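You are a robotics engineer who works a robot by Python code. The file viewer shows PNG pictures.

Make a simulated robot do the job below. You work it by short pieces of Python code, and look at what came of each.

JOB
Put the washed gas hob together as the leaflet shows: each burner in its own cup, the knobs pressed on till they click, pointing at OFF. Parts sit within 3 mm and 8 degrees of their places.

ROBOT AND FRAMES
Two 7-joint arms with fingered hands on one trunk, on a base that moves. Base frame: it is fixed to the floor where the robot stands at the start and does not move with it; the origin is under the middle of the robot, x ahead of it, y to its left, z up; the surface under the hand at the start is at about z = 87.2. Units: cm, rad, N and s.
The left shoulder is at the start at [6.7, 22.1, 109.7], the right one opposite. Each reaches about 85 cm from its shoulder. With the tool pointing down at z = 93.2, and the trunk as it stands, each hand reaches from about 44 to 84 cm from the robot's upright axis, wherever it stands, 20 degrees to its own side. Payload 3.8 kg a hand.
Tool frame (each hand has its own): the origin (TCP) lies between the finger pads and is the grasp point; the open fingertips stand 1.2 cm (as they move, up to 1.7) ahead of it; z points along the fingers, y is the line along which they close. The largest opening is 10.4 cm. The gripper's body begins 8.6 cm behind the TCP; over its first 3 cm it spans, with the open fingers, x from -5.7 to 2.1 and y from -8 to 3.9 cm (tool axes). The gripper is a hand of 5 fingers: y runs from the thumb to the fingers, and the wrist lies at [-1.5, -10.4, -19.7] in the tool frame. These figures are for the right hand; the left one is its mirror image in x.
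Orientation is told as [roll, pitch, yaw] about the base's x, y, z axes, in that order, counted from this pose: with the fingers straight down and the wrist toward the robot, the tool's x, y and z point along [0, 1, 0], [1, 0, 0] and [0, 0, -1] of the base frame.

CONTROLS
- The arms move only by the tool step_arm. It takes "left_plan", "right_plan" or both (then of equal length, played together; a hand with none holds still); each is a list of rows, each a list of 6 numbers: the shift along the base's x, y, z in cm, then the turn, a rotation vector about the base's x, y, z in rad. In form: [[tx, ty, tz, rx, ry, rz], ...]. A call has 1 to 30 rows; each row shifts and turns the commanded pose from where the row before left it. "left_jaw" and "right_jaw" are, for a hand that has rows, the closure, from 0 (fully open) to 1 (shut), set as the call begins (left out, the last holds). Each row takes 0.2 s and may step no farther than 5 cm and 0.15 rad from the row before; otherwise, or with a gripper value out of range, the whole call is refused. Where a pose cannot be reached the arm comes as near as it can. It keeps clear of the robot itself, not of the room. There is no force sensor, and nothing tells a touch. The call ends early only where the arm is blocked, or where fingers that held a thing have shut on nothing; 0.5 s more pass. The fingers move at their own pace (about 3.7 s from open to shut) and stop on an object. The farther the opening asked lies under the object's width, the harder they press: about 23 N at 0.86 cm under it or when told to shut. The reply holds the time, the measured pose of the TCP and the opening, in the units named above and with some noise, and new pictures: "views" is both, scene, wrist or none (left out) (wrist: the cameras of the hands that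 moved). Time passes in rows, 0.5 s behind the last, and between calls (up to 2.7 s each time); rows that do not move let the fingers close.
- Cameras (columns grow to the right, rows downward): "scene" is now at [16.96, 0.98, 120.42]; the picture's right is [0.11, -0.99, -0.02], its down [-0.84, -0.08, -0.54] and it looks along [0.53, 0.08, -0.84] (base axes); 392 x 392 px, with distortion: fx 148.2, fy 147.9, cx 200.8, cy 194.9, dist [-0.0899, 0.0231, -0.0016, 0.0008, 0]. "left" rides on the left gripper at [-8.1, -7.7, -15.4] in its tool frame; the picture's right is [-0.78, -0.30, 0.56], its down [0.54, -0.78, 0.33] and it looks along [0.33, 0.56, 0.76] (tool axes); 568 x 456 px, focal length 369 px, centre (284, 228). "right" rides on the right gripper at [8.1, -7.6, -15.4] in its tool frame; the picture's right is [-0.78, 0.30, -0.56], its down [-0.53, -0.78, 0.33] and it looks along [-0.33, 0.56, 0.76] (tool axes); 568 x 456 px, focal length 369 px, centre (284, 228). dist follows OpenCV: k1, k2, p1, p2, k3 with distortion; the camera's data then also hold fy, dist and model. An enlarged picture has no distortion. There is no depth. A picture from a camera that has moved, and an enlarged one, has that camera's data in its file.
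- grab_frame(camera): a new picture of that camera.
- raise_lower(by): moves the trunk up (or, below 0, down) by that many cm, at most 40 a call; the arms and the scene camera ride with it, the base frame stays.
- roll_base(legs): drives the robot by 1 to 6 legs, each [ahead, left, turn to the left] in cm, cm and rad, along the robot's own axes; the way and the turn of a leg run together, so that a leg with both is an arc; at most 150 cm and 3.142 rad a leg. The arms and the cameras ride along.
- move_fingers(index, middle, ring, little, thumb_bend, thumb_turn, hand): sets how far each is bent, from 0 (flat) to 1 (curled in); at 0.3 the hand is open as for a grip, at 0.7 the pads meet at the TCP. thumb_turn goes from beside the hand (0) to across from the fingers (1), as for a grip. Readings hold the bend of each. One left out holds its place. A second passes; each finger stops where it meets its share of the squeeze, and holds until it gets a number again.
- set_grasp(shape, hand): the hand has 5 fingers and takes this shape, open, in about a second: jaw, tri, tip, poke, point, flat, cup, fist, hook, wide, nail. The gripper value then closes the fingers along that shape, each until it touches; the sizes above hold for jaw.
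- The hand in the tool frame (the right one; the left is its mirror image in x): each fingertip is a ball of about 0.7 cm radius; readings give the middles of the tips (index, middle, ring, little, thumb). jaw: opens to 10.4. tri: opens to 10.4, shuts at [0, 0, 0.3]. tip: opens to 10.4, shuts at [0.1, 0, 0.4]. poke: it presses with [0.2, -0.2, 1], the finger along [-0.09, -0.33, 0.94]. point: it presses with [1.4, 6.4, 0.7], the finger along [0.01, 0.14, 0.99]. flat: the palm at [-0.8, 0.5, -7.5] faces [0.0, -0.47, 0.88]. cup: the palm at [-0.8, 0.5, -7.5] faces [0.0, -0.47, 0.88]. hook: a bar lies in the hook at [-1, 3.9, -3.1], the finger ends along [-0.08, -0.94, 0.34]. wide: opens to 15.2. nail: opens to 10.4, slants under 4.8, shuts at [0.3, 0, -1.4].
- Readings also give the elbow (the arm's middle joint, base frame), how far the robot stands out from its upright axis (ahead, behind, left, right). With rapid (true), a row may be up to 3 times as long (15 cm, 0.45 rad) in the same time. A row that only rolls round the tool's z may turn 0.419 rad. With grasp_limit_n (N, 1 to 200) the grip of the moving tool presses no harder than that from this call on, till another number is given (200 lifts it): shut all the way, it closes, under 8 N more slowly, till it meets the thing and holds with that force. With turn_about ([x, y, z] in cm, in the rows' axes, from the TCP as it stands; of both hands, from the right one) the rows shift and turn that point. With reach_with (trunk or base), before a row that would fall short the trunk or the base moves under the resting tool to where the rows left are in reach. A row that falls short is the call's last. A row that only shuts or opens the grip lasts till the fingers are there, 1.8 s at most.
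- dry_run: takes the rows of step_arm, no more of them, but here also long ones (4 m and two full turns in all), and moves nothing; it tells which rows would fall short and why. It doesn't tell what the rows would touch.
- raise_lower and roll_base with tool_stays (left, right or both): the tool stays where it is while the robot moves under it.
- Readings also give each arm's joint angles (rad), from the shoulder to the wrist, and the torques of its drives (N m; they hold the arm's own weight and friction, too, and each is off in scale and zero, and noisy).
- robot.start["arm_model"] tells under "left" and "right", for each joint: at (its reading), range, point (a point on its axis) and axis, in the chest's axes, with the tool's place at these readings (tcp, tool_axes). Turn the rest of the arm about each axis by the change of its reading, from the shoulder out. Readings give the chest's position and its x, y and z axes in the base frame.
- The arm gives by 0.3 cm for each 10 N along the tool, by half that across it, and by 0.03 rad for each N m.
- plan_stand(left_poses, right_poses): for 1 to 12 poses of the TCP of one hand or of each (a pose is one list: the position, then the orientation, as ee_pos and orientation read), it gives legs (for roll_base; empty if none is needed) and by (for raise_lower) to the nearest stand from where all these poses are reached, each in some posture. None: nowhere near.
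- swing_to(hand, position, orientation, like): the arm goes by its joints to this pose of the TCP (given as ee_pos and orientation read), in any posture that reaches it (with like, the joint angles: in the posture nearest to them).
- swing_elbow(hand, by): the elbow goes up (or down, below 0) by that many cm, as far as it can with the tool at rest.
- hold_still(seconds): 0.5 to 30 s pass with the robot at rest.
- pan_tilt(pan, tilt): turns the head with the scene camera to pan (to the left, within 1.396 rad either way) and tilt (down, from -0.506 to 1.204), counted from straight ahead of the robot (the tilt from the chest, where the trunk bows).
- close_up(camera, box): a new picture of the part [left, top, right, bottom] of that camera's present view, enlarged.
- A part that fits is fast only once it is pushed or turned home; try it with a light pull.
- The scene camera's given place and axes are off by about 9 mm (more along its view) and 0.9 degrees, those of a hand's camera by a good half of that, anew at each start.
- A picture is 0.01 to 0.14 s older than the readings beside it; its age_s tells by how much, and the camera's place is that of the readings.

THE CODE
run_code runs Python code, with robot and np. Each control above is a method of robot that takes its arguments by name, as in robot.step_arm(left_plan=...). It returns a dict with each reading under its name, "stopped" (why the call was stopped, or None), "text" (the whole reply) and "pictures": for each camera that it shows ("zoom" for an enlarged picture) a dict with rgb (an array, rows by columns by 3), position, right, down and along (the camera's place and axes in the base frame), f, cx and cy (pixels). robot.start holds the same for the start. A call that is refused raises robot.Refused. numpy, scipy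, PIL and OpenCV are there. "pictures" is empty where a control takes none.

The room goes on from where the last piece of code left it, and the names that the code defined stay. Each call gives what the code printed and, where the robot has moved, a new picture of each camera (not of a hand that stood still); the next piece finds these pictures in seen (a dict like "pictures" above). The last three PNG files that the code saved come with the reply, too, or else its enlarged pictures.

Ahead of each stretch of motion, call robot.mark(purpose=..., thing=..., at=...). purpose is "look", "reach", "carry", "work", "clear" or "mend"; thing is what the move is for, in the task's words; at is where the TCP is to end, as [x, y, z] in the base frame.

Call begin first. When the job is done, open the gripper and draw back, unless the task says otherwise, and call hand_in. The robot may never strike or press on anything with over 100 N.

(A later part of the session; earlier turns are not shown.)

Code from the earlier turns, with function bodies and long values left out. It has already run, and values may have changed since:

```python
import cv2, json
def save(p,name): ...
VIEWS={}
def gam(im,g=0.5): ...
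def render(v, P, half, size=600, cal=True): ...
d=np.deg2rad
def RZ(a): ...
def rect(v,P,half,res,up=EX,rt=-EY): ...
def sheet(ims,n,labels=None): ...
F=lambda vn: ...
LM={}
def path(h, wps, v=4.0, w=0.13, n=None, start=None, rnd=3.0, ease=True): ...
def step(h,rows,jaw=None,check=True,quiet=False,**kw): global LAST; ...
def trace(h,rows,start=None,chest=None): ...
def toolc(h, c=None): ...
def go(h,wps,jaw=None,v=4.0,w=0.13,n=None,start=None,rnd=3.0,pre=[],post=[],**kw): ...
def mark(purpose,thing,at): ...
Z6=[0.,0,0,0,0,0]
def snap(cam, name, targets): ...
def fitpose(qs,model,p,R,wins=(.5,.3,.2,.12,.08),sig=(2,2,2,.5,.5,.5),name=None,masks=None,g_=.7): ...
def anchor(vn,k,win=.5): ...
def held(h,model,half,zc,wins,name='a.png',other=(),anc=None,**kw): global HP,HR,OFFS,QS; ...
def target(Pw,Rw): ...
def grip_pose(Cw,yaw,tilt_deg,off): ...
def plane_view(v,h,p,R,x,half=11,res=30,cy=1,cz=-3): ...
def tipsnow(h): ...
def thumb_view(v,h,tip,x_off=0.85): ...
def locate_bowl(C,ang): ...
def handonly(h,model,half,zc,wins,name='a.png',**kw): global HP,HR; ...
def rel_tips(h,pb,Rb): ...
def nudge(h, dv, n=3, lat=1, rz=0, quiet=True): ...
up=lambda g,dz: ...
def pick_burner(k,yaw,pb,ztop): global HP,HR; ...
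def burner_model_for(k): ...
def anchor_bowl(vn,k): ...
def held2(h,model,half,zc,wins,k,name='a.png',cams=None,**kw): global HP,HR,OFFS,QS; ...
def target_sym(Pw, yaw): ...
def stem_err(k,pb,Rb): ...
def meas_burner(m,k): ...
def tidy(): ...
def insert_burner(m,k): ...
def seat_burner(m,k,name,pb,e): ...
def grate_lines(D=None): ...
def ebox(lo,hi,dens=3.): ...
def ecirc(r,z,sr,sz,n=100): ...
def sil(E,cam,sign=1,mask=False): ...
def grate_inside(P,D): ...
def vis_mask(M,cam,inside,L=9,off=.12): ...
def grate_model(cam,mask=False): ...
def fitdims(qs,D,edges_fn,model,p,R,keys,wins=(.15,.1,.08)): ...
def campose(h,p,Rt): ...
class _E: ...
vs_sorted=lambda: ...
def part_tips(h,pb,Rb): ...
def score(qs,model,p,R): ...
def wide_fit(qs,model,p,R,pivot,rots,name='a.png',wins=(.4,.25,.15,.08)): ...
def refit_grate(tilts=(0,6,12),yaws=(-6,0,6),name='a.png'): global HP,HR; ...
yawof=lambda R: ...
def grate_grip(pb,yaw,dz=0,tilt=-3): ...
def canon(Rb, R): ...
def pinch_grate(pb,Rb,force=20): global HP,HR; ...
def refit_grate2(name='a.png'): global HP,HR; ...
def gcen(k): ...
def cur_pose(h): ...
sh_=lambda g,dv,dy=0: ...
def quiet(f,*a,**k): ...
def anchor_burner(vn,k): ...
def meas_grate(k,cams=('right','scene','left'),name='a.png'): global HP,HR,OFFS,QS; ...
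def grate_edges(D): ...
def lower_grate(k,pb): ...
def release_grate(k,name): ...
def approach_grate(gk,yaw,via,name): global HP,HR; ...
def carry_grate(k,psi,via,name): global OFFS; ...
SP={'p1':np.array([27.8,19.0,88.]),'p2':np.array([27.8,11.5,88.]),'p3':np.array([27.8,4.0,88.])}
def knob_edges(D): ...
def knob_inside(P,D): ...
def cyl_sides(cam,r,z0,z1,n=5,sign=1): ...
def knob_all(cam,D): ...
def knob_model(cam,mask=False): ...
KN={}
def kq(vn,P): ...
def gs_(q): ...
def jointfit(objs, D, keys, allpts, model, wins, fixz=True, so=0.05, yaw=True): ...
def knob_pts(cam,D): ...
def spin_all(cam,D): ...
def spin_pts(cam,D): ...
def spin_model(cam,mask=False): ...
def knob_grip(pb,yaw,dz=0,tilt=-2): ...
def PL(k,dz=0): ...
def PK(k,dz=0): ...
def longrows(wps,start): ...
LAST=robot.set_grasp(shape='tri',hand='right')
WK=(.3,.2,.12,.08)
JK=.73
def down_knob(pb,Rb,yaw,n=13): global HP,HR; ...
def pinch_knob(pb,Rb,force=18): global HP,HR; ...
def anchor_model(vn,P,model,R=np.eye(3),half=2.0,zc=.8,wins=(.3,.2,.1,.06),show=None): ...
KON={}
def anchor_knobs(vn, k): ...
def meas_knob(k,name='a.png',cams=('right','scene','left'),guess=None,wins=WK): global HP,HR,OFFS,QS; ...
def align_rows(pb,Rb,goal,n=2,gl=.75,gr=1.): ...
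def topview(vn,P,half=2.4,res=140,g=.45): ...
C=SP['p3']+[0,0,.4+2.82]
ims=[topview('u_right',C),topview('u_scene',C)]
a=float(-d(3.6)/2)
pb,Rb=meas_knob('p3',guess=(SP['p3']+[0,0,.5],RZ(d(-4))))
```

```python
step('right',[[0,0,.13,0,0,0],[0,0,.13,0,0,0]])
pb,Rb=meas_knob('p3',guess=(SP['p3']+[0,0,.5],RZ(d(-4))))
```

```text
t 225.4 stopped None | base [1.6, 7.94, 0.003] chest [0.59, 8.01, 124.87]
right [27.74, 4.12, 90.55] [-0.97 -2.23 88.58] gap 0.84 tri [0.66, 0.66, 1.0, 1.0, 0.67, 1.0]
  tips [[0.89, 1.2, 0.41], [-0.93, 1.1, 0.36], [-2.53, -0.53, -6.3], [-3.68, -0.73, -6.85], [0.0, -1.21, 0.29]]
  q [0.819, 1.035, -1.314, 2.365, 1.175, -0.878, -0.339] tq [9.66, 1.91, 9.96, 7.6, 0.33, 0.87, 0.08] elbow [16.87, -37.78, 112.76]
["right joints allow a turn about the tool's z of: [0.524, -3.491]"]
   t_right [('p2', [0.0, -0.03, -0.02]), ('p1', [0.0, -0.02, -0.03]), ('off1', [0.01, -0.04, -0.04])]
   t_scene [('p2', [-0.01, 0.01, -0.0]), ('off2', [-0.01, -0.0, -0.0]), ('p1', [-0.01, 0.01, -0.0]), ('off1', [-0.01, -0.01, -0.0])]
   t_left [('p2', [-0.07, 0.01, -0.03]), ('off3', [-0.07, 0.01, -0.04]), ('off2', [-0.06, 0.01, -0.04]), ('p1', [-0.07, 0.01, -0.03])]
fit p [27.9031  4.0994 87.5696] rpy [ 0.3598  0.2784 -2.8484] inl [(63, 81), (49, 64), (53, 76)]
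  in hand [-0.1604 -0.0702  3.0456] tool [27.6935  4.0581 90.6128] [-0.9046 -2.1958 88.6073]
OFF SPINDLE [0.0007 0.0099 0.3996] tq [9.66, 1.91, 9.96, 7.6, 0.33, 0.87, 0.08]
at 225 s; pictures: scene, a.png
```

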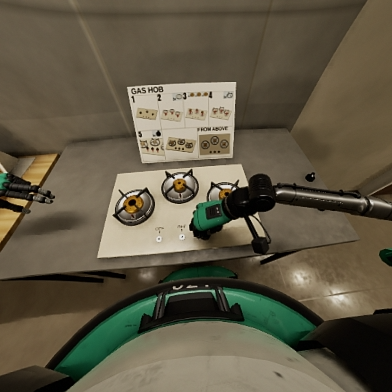

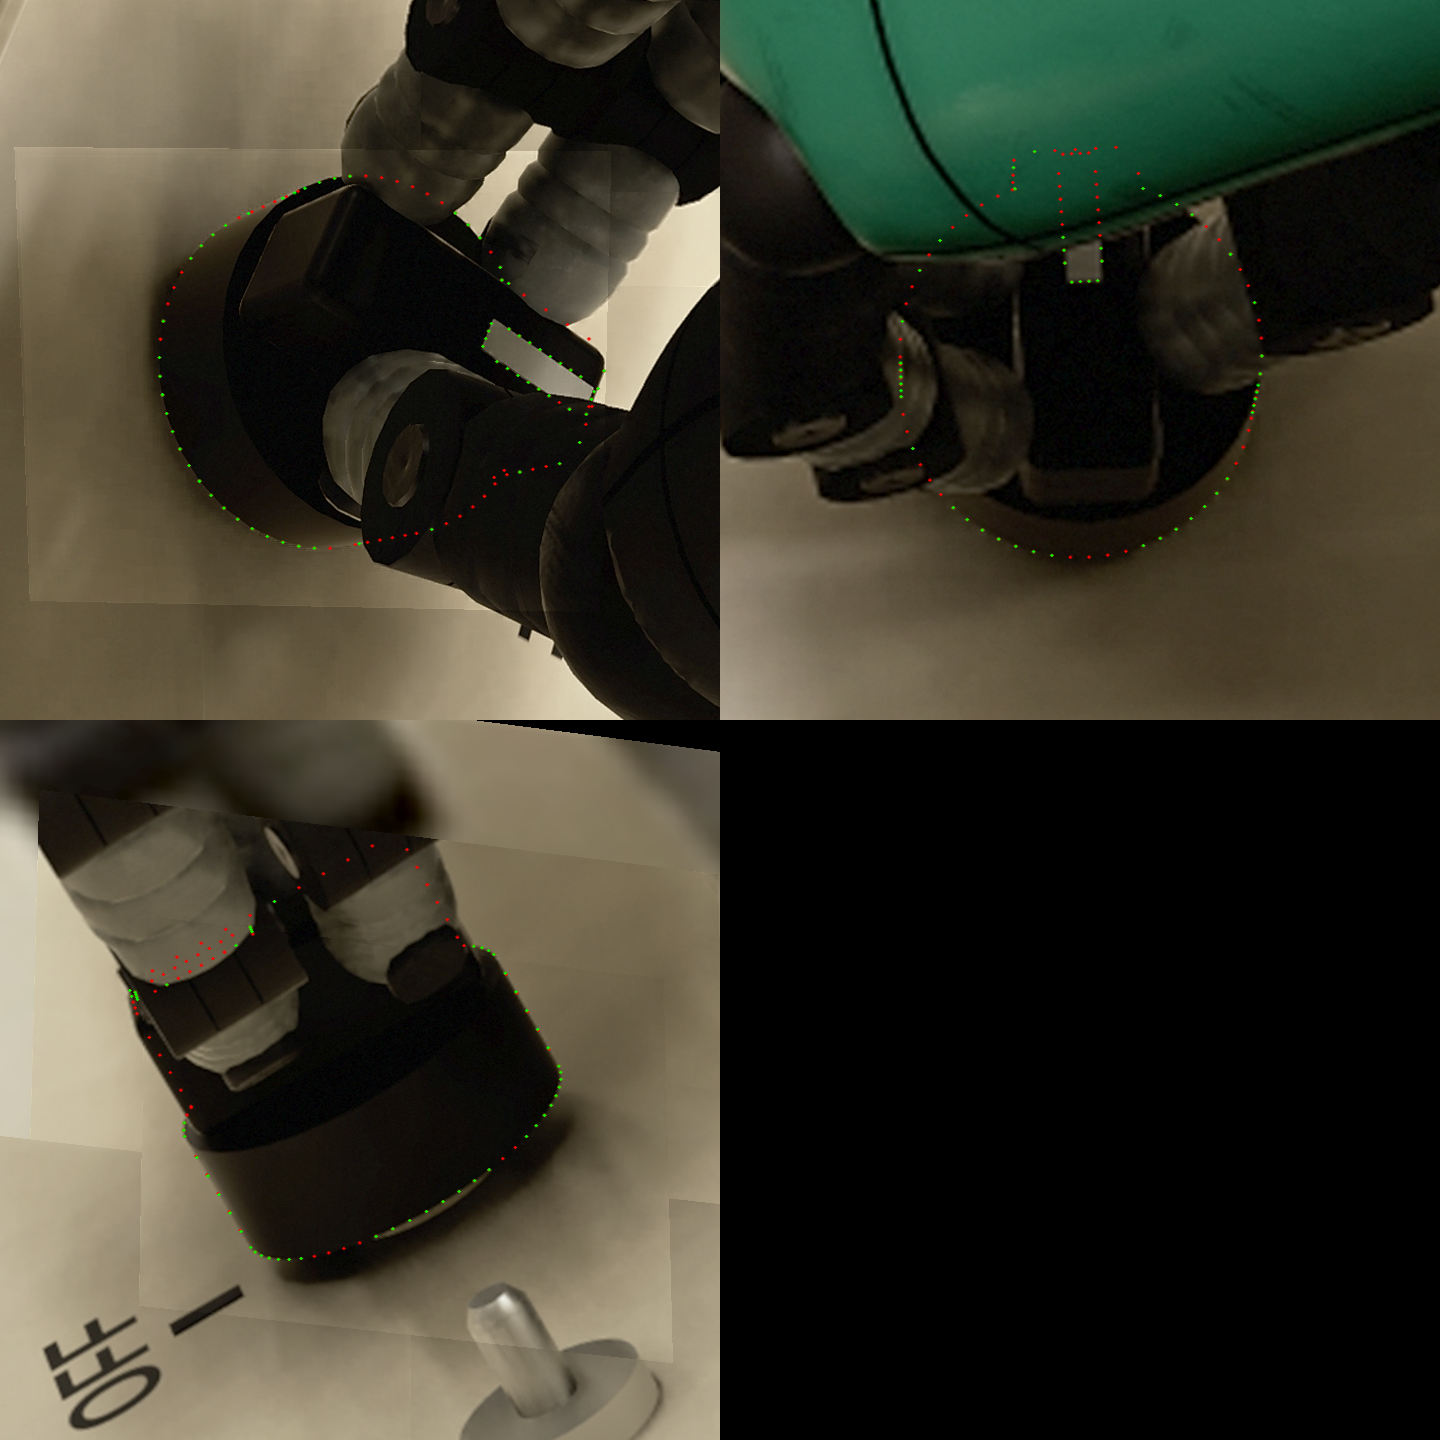

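```python
KON['p3']=(pb,Rb)
def knob_grip(pb,yaw,dz=0,tilt=-2): return grip_pose(np.array(pb)+[0,0,2.33+dz],yaw,tilt,[0,-.05,.36])
c=cur_pose('right'); g=PK('k2')
rows=path('right',[sh_(c,[0,0,2.6]),([28.5,-12,94],84,c[2]),([35,-30,94],35,c[2]*.5+g[2]*.5),up(g,4.0),up(g,2.4)],v=4.2,w=.135,rnd=2,start=toolc('right')); print(len(rows)); trace('right',rows)
print(robot.dry_run(right_plan=rows)['text'])
W=[sh_(c,[0,0,2.6]),(np.array([28.5,-12,94]),84,c[2]),(np.array([35,-30,94]),35,0*c[2]),PK('k2',4),PK('k2'),PK('k2',3),(np.array([35,-30,94]),35,0*c[2]),(np.array([28.5,-12,94.5]),84,c[2]),PL('p2',4),PL('p2',-.8),PL('p2',3),
   (np.array([28.5,-12,94]),84,c[2]),(np.array([38,-30,94]),20,0*c[2]),(np.array([46,-40,94]),-60,0*c[2]),PK('k3',4),PK('k3'),PK('k3',4),(np.array([46,-40,94]),-60,0*c[2]),(np.array([38,-30,94]),20,0*c[2]),(np.array([28.5,-12,94.5]),84,c[2]),PL('p1',4),PL('p1',-.8)]
r2=longrows(W,c); trace('right',r2); print(len(r2),robot.dry_run(right_plan=r2[:17])['text'])
```

```text
20
0.11@12 0.08@8 0.06@8 0.07@12 0.10@16 0.13@16 0.16@16 0.19@16 0.23@16 0.27@16 0.31@16 0.33@12 0.33@8 0.32@4 0.32@4 0.32@4 0.32@4 0.33@4 0.34@4 0.36@8
every row is in reach
right fingertips at the last pose, as now bent (base frame): [[35.5, -41.8, 90.9], [34.8, -43.5, 90.9], [32.5, -44.4, 97.6], [31.9, -45.4, 98.1], [32.8, -41.8, 90.9]]
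0.10@12 0.11@20 0.34@16 0.34@4 0.40@12 0.35@8 0.34@16 0.10@20 0.21@24 0.29@28 0.23@24 0.11@20 0.32@4 0.60@80 0.34@112 0.41@112 0.34@112 0.60@80 0.32@4 0.10@20 0.37@40 0.44@44
22 every row is in reach
right fingertips at the last pose, as now bent (base frame): [[48.0, -46.4, 92.5], [46.7, -45.1, 92.5], [46.8, -42.6, 99.2], [46.0, -41.7, 99.7], [49.0, -43.9, 92.5]]
at 225 s; pictures: scene
```

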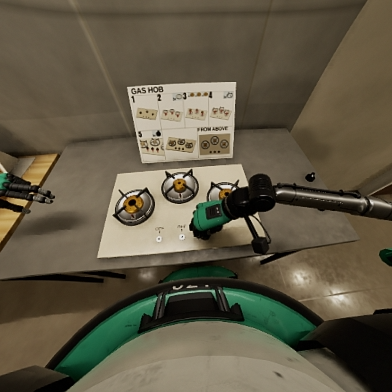

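```python
mark('clear','right knob',c[0]+[0,0,2.6]); step('right',[Z6,[0,0,.15,0,0,0],[0,0,.5,0,0,0]],jaw=JK,quiet=True,grasp_limit_n=12)
c=cur_pose('right')
rows=path('right',[sh_(c,[0,0,2.0]),([28.5,-12,94],84,c[2]),([35,-30,94],35,c[2]*.5+g[2]*.5),up(g,3.6),up(g,2.0)],v=4.2,w=.135,rnd=1.5,start=toolc('right'))
mark('reach','second knob',g[0]); step('right',rows)
p,R=toolc('right'); HP,HR=R.T@(KN['k2'][0]-p),R.T@KN['k2'][1]
pb,Rb=handonly('right',knob_model,3.8,1.4,(.45,)+WK,sig=(2,2,.1,.005,.005,.1)); part_tips('right',pb,Rb); print(pb-KN['k2'][0])
def check_knob(k,ims=None):
    C=SP[k]+[0,0,.4]; qs=[]
    for cam in ('scene','left'):
        v=snap(cam,'u_'+cam,[(C+[0,0,1.4],3.6)]+[(SP[j]+[0,0,.6],2.4) for j in SP if j not in KON]+[(LM[j]['P'],2.8) for j in ('off1','off2','off3')]); anchor_knobs('u_'+cam,k); qs.append(render(v,C+[0,0,1.2],3.6,720))
    a=fitpose(qs,knob_model,C,KON[k][1],wins=WK,name='c.png'); KON[k]=a; print(k,a[0]-SP[k]); return a
check_knob('p3');
```

```text
t 232.2 stopped None | base [1.61, 7.94, 0.003] chest [0.55, 8.02, 124.94]
right [34.04, -42.19, 90.58] [  0.06  -1.6  -19.94] gap 3.05 tri [0.59, 0.59, 0.95, 0.96, 0.58, 1.0]
  tips [[0.96, 2.16, 0.38], [-0.87, 2.08, 0.37], [-2.49, -0.71, -5.6], [-3.54, -0.84, -6.21], [-0.01, -2.21, 0.2]]
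  q [1.044, 1.986, -1.637, 2.136, 0.649, -0.464, 1.162] tq [2.88, 5.28, 9.19, 1.62, -0.33, 0.16, 0.04] elbow [-2.96, -42.02, 129.88]
["right joints allow a turn about the tool's z of: [2.269, -0.349]"]
fit p [ 34.0471 -42.5121  85.7805] rpy [  -0.0677    0.187  -110.2265] inl [(87, 93)]
  in hand [-0.0763 -0.1438  4.7517]
  tips in part: [[-1.05, 2.15, 4.44], [0.78, 2.08, 4.45], [-0.05, -2.22, 4.48]]
[ 0.0598 -0.2744 -0.2195]
   u_scene [('p2', [-0.0, 0.01, 0.0]), ('off2', [-0.0, -0.01, -0.0]), ('p1', [-0.0, 0.01, 0.0]), ('off1', [-0.0, -0.01, -0.0])]
   u_left [('p2', [-0.06, 0.01, -0.03]), ('off3', [-0.05, 0.01, -0.03]), ('off2', [-0.04, 0.01, -0.03]), ('p1', [-0.05, 0.01, -0.02])]
fit p [27.8994  4.0912 87.5727] rpy [ 0.131   0.4737 -3.7265] inl [(87, 98), (66, 89)]
p3 [-0.003   0.0016  0.4027]
at 232 s; pictures: scene, right, a.png, c.png
```

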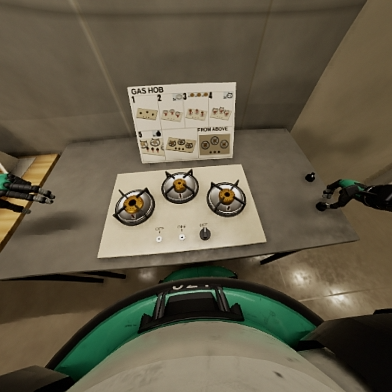

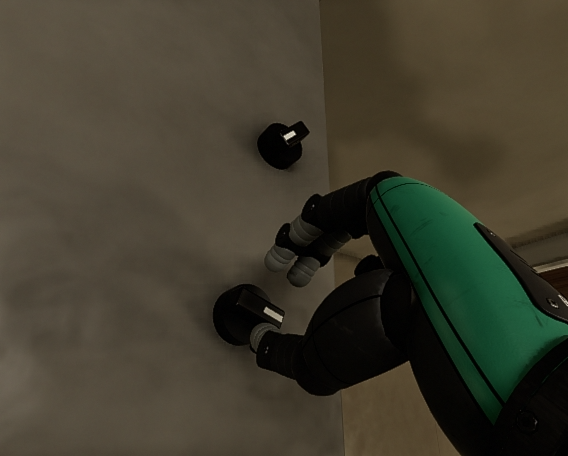

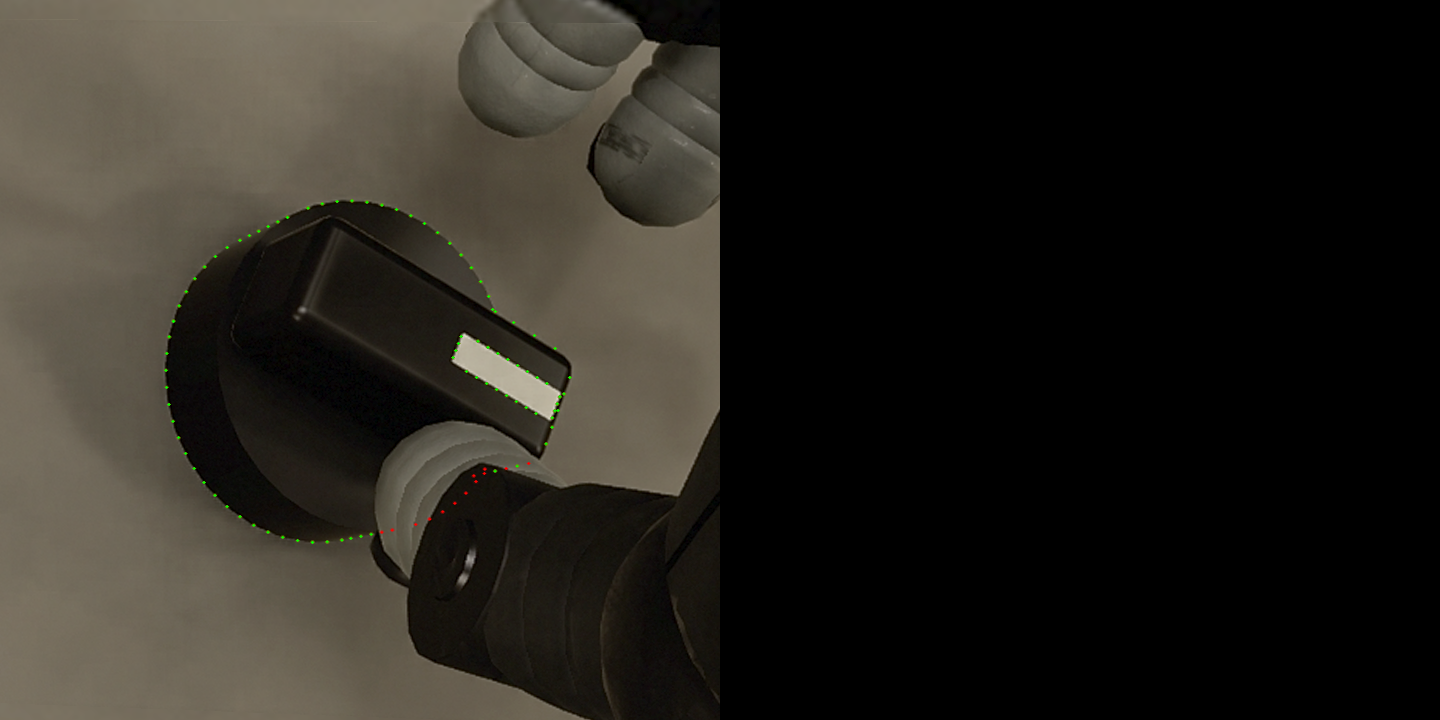

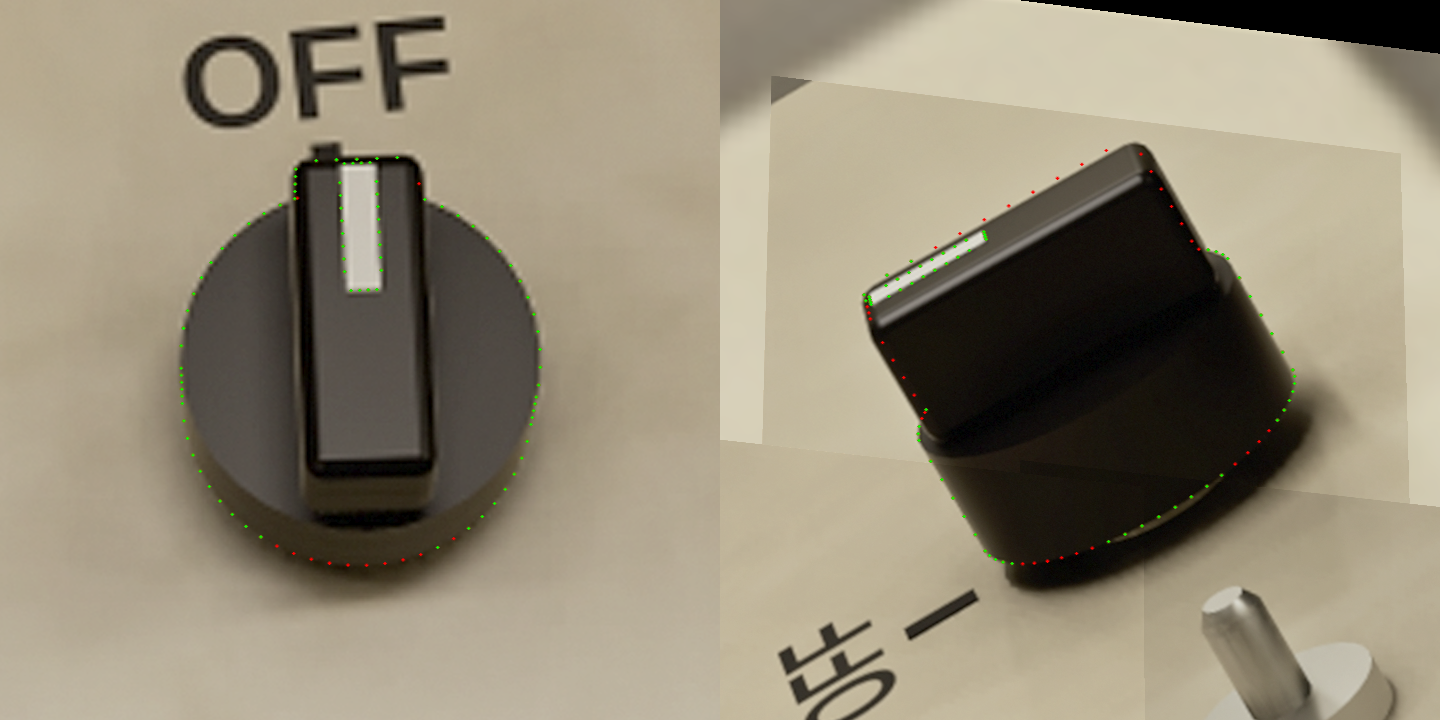

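```python
def zfix(pb,w=.5):
    # one camera is weak in depth: blend with the known counter height along the ray
    o=F('t_right')['position']; return pb+(o-pb)*(86.0-pb[2])/(o[2]-pb[2])*w
def take_knob(pb,Rb,yaw):
    global HP,HR
    pb=zfix(pb); go('right',[knob_grip(pb,yaw,.05)],n=4,quiet=True)
    p,R=toolc('right'); HP,HR=R.T@(pb-p),R.T@Rb
    pb,Rb=handonly('right',knob_model,3.8,1.4,WK,sig=(2,2,.1,.005,.005,.1),name='b.png'); pb=zfix(pb); part_tips('right',pb,Rb)
    T=(p+np.array(LAST['right_fingertips'])[[0,1,4,4]]@R.T-pb)@Rb; e=Rb@(np.array([0,0,2.35])-T.mean(0)); print(e)
    if abs(e[2])>.08 or np.hypot(*e[:2])>.2: step('right',[[float(t) for t in np.r_[e*.8,0,0,0]],Z6,Z6,Z6],jaw=1.0,grasp_limit_n=18); HP=HP-R.T@e*.8
    else: step('right',[Z6],jaw=1.0,grasp_limit_n=18)
    pb,Rb=handonly('right',knob_model,3.8,1.4,WK,sig=(2,2,.3,.1,.1,.1)); part_tips('right',pb,Rb); return pb,Rb
pb,Rb=take_knob(pb,Rb,-20.1)
```

```text
toolc [ 34.0668 -42.3743  88.8181] [  0.1571  -1.6758 -19.8028] err [0.0107 0.0935 0.1863]
fit p [ 34.0976 -42.4062  85.9895] rpy [  -0.3028    0.185  -110.67  ] inl [(86, 94)]
  in hand [-0.0273 -0.0429  2.8285]
  tips in part: [[-1.02, 2.1, 2.52], [0.81, 2.05, 2.53], [0.02, -2.25, 2.55]]
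[ 0.0666 -0.0699 -0.1848]
t 234.6 stopped None | base [1.61, 7.94, 0.003] chest [0.56, 8.02, 124.94]
right [34.23, -42.34, 88.76] [  0.06  -1.6  -19.82] gap 0.77 tri [0.68, 0.68, 0.95, 0.96, 0.65, 1.0]
  tips [[0.97, 0.88, 0.33], [-0.91, 0.9, 0.48], [-2.49, -0.71, -5.6], [-3.54, -0.84, -6.21], [0.06, -1.71, 0.27]]
  q [1.07, 1.941, -1.707, 2.1, 0.553, -0.454, 1.237] tq [1.79, 4.39, 8.87, 1.45, -0.38, 0.13, 0.06] elbow [-2.12, -42.26, 128.49]
["right joints allow a turn about the tool's z of: [2.269, -0.349]"]
fit p [ 33.9031 -42.4562  85.7819] rpy [  -0.1827    0.6435 -106.5153] inl [(77, 89)]
  in hand [-0.1    -0.3274  2.8254]
  tips in part: [[-1.02, 1.19, 2.52], [0.86, 1.1, 2.39], [-0.27, -1.45, 2.51]]
at 235 s; pictures: scene, right, b.png, a.png
```

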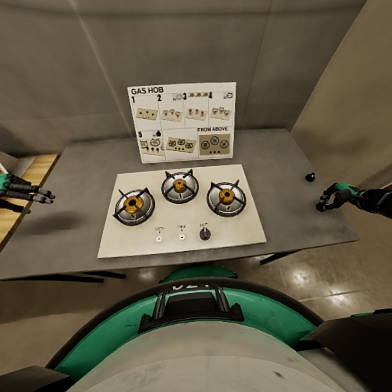

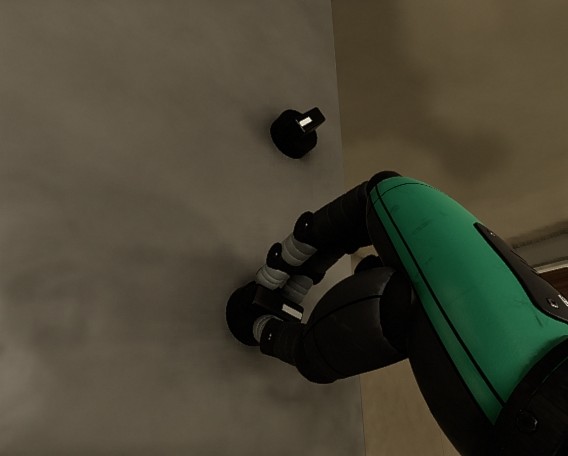

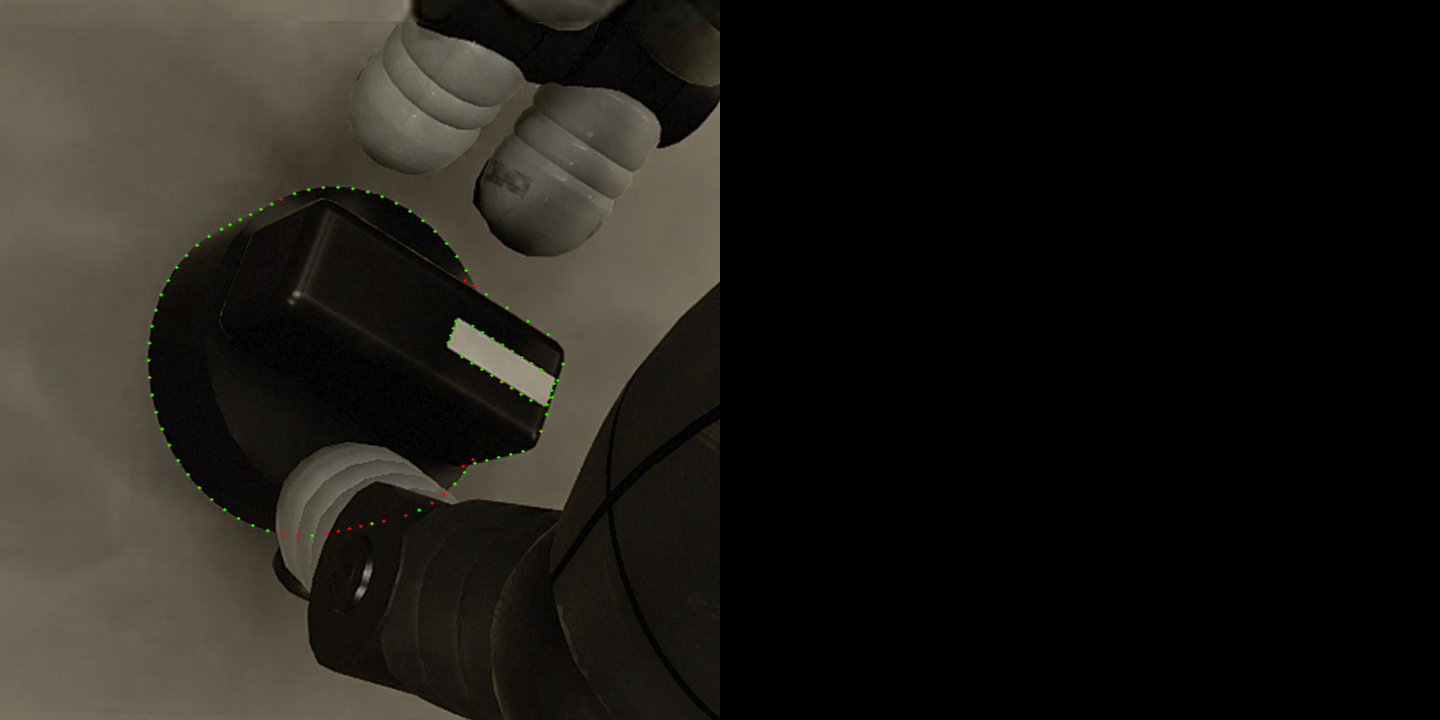

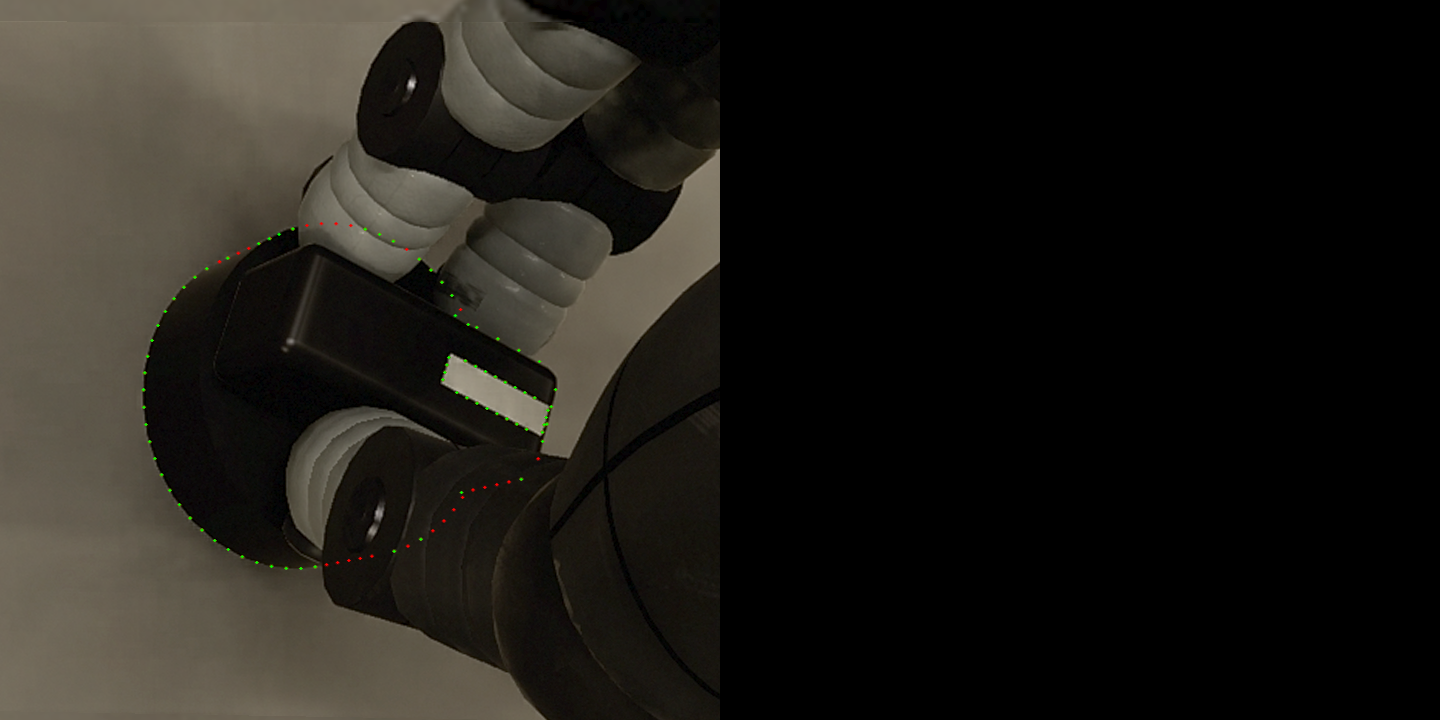

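```python
print(tipsnow('right')[1])
pb,Rb=handonly('right',knob_model,3.8,1.4,WK,sig=(2,2,.3,.1,.1,.1))
q=render(snap('scene','t_scene',[(pb+[0,0,1.6],4)]),pb+[0,0,1.6],3.2,900); q2=render(snap('right','u_right',[(pb+[0,0,1.6],3)]),pb+[0,0,1.6],2.6,900); save(sheet([gam(q['rgb'],.45),gam(q2['rgb'],.45)],2),'b.png')
```

```text
[[ 0.965   0.7411  0.3399]
 [-0.8379  0.7551  0.4367]
 [-2.329  -0.8583 -5.7166]
 [-3.4384 -0.9687 -6.3224]
 [ 0.1365 -1.8295  0.2624]]
fit p [ 33.8973 -42.4488  85.7985] rpy [  -0.2807    0.5223 -107.0951] inl [(75, 88)]
  in hand [-0.0949 -0.3349  2.8086]
at 235 s; pictures: scene, a.png, b.png
```

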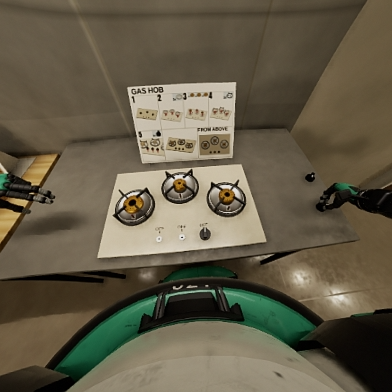

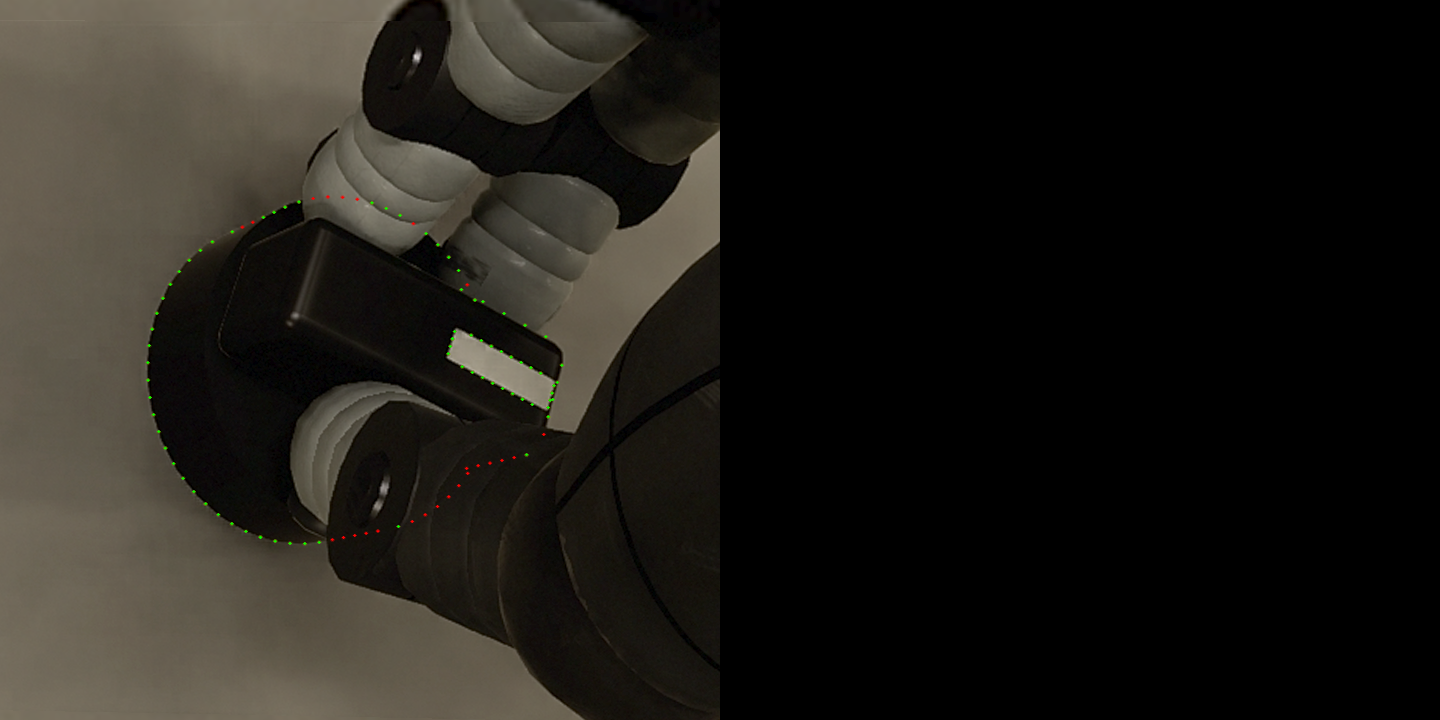

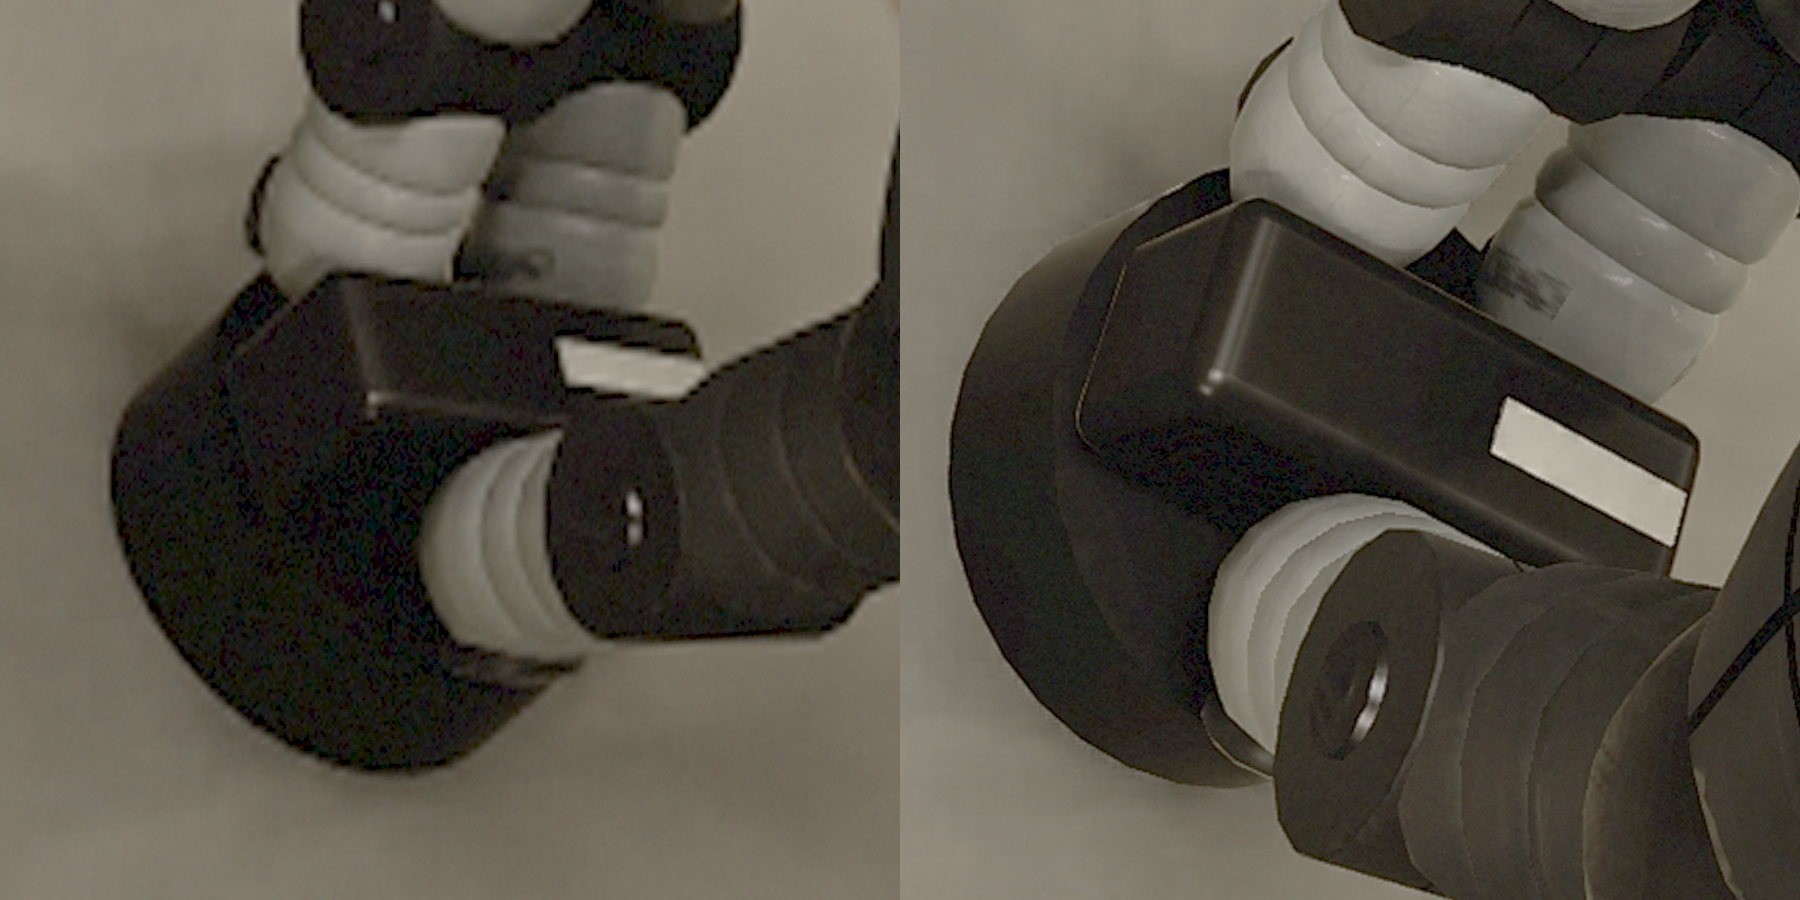

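```python
step('right',[Z6],jaw=1.0,grasp_limit_n=18)
pb,Rb=handonly('right',knob_model,3.8,1.4,WK,sig=(2,2,.3,.1,.1,.1)); part_tips('right',pb,Rb)
```

```text
t 235.3 stopped None | base [1.61, 7.94, 0.003] chest [0.56, 8.0, 124.94]
right [34.35, -42.3, 88.59] [  0.06  -1.6  -19.82] gap 0.69 tri [0.69, 0.69, 0.99, 1.0, 0.65, 1.0]
  tips [[0.94, 0.71, 0.44], [-1.01, 0.89, 0.26], [-2.5, -0.62, -6.1], [-3.58, -0.69, -6.64], [-0.09, -1.44, 0.38]]
  q [1.072, 1.941, -1.709, 2.1, 0.552, -0.452, 1.239] tq [2.86, 4.73, 9.04, 1.3, -0.35, 0.17, 0.01] elbow [-2.12, -42.26, 128.49]
["right joints allow a turn about the tool's z of: [2.269, -0.349]"]
fit p [ 33.9037 -42.3296  85.8381] rpy [  -0.7279   -0.2846 -105.5801] inl [(72, 85)]
  in hand [-0.1737 -0.2435  2.7328]
  tips in part: [[-1.03, 0.94, 2.34], [0.93, 0.96, 2.51], [-0.16, -1.28, 2.3]]
at 235 s; pictures: scene, a.png
```

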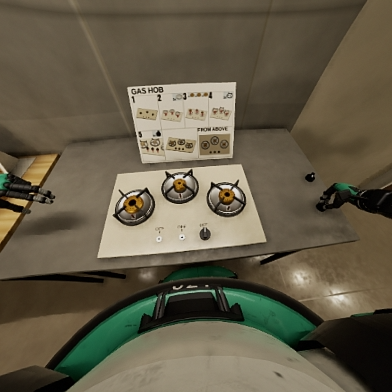

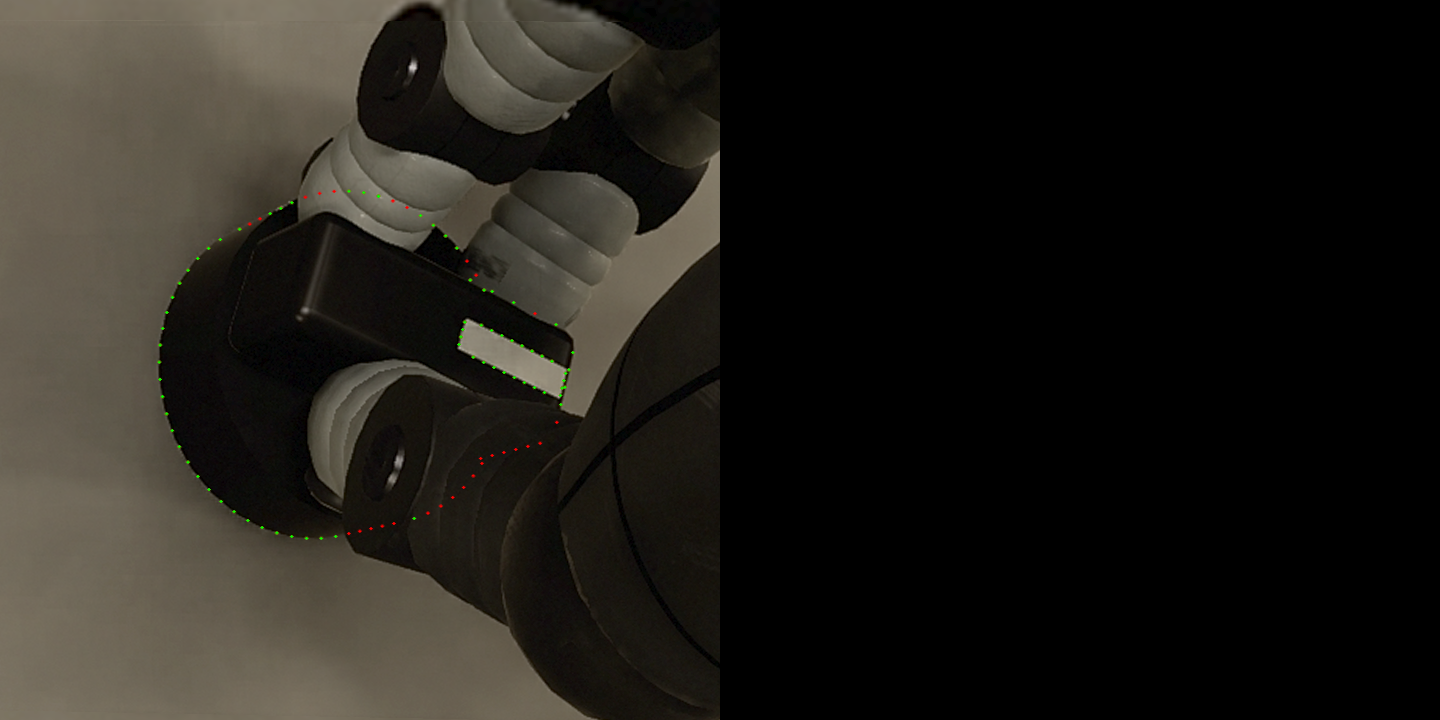

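```python
mark('carry','knob to the middle spindle',PL('p2')[0]); OFFS=np.zeros(3)
c=cur_pose('right'); tg=target(np.r_[SP['p2'][:2]-[.1,.08],89.35],np.eye(3)); print(tg)
rows=path('right',[sh_(c,[0,0,2.5]),([35,-30,93.6],35,0*c[2]),([28.5,-12,94.5],82,tg[2]),sh_(tg,[0,-3,2.4]),sh_(tg,[0,0,.8]),tg],v=3.8,w=.125,rnd=1.5,start=toolc('right')); print(len(rows)); trace('right',rows)
step('right',rows); pb,Rb=meas_knob('p2',wins=(.4,)+WK)
```

```text
(array([27.6633, 11.6424, 92.0919]), np.float64(85.69792053936251), array([0.042 , 0.0056, 0.0002]))
23
0.39@8 0.36@8 0.35@4 0.34@4 0.34@4 0.34@4 0.34@8 0.35@12 0.35@16 0.31@16 0.27@16 0.23@20 0.19@20 0.16@20 0.13@20 0.10@16 0.07@12 0.06@8 0.06@8 0.09@12 0.13@16 0.18@20 0.22@24
t 240.5 stopped None | base [1.61, 7.94, 0.003] chest [0.56, 8.0, 124.92]
right [27.48, 11.57, 92.11] [ 0.34 -2.81 85.2 ] gap 0.56 tri [0.69, 0.69, 1.0, 1.0, 0.65, 1.0]
  tips [[0.94, 0.71, 0.44], [-0.98, 0.88, 0.44], [-2.57, -0.38, -6.56], [-3.67, -0.55, -7.16], [-0.09, -1.44, 0.38]]
  q [0.801, 0.747, -1.293, 2.304, 0.981, -1.025, -0.073] tq [9.6, 0.67, 7.52, 6.95, 0.05, 0.59, 0.03] elbow [20.87, -31.9, 108.07]
["right joints allow a turn about the tool's z of: [1.745, -3.491]"]
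   t_right [('p1', [0.04, 0.02, 0.03])]
   t_scene [('p1', [-0.0, 0.01, 0.0])]
   t_left [('p2', [-0.07, 0.01, -0.03]), ('p1', [-0.06, 0.01, -0.03]), ('off2', [-0.06, 0.01, -0.03]), ('off1', [-0.05, 0.01, -0.04])]
fit p [27.554  11.3212 89.3368] rpy [ 0.1115 -0.8077  1.1265] inl [(71, 83), (63, 85), (58, 79)]
  in hand [-0.1412 -0.3289  2.6351] tool [27.4428 11.5327 91.9853] [ 0.2873 -2.7578 85.348 ]
OFF SPINDLE [-0.3491 -0.2605  2.1668] tq [9.6, 0.67, 7.52, 6.95, 0.05, 0.59, 0.03]
at 241 s; pictures: scene, right, a.png
```

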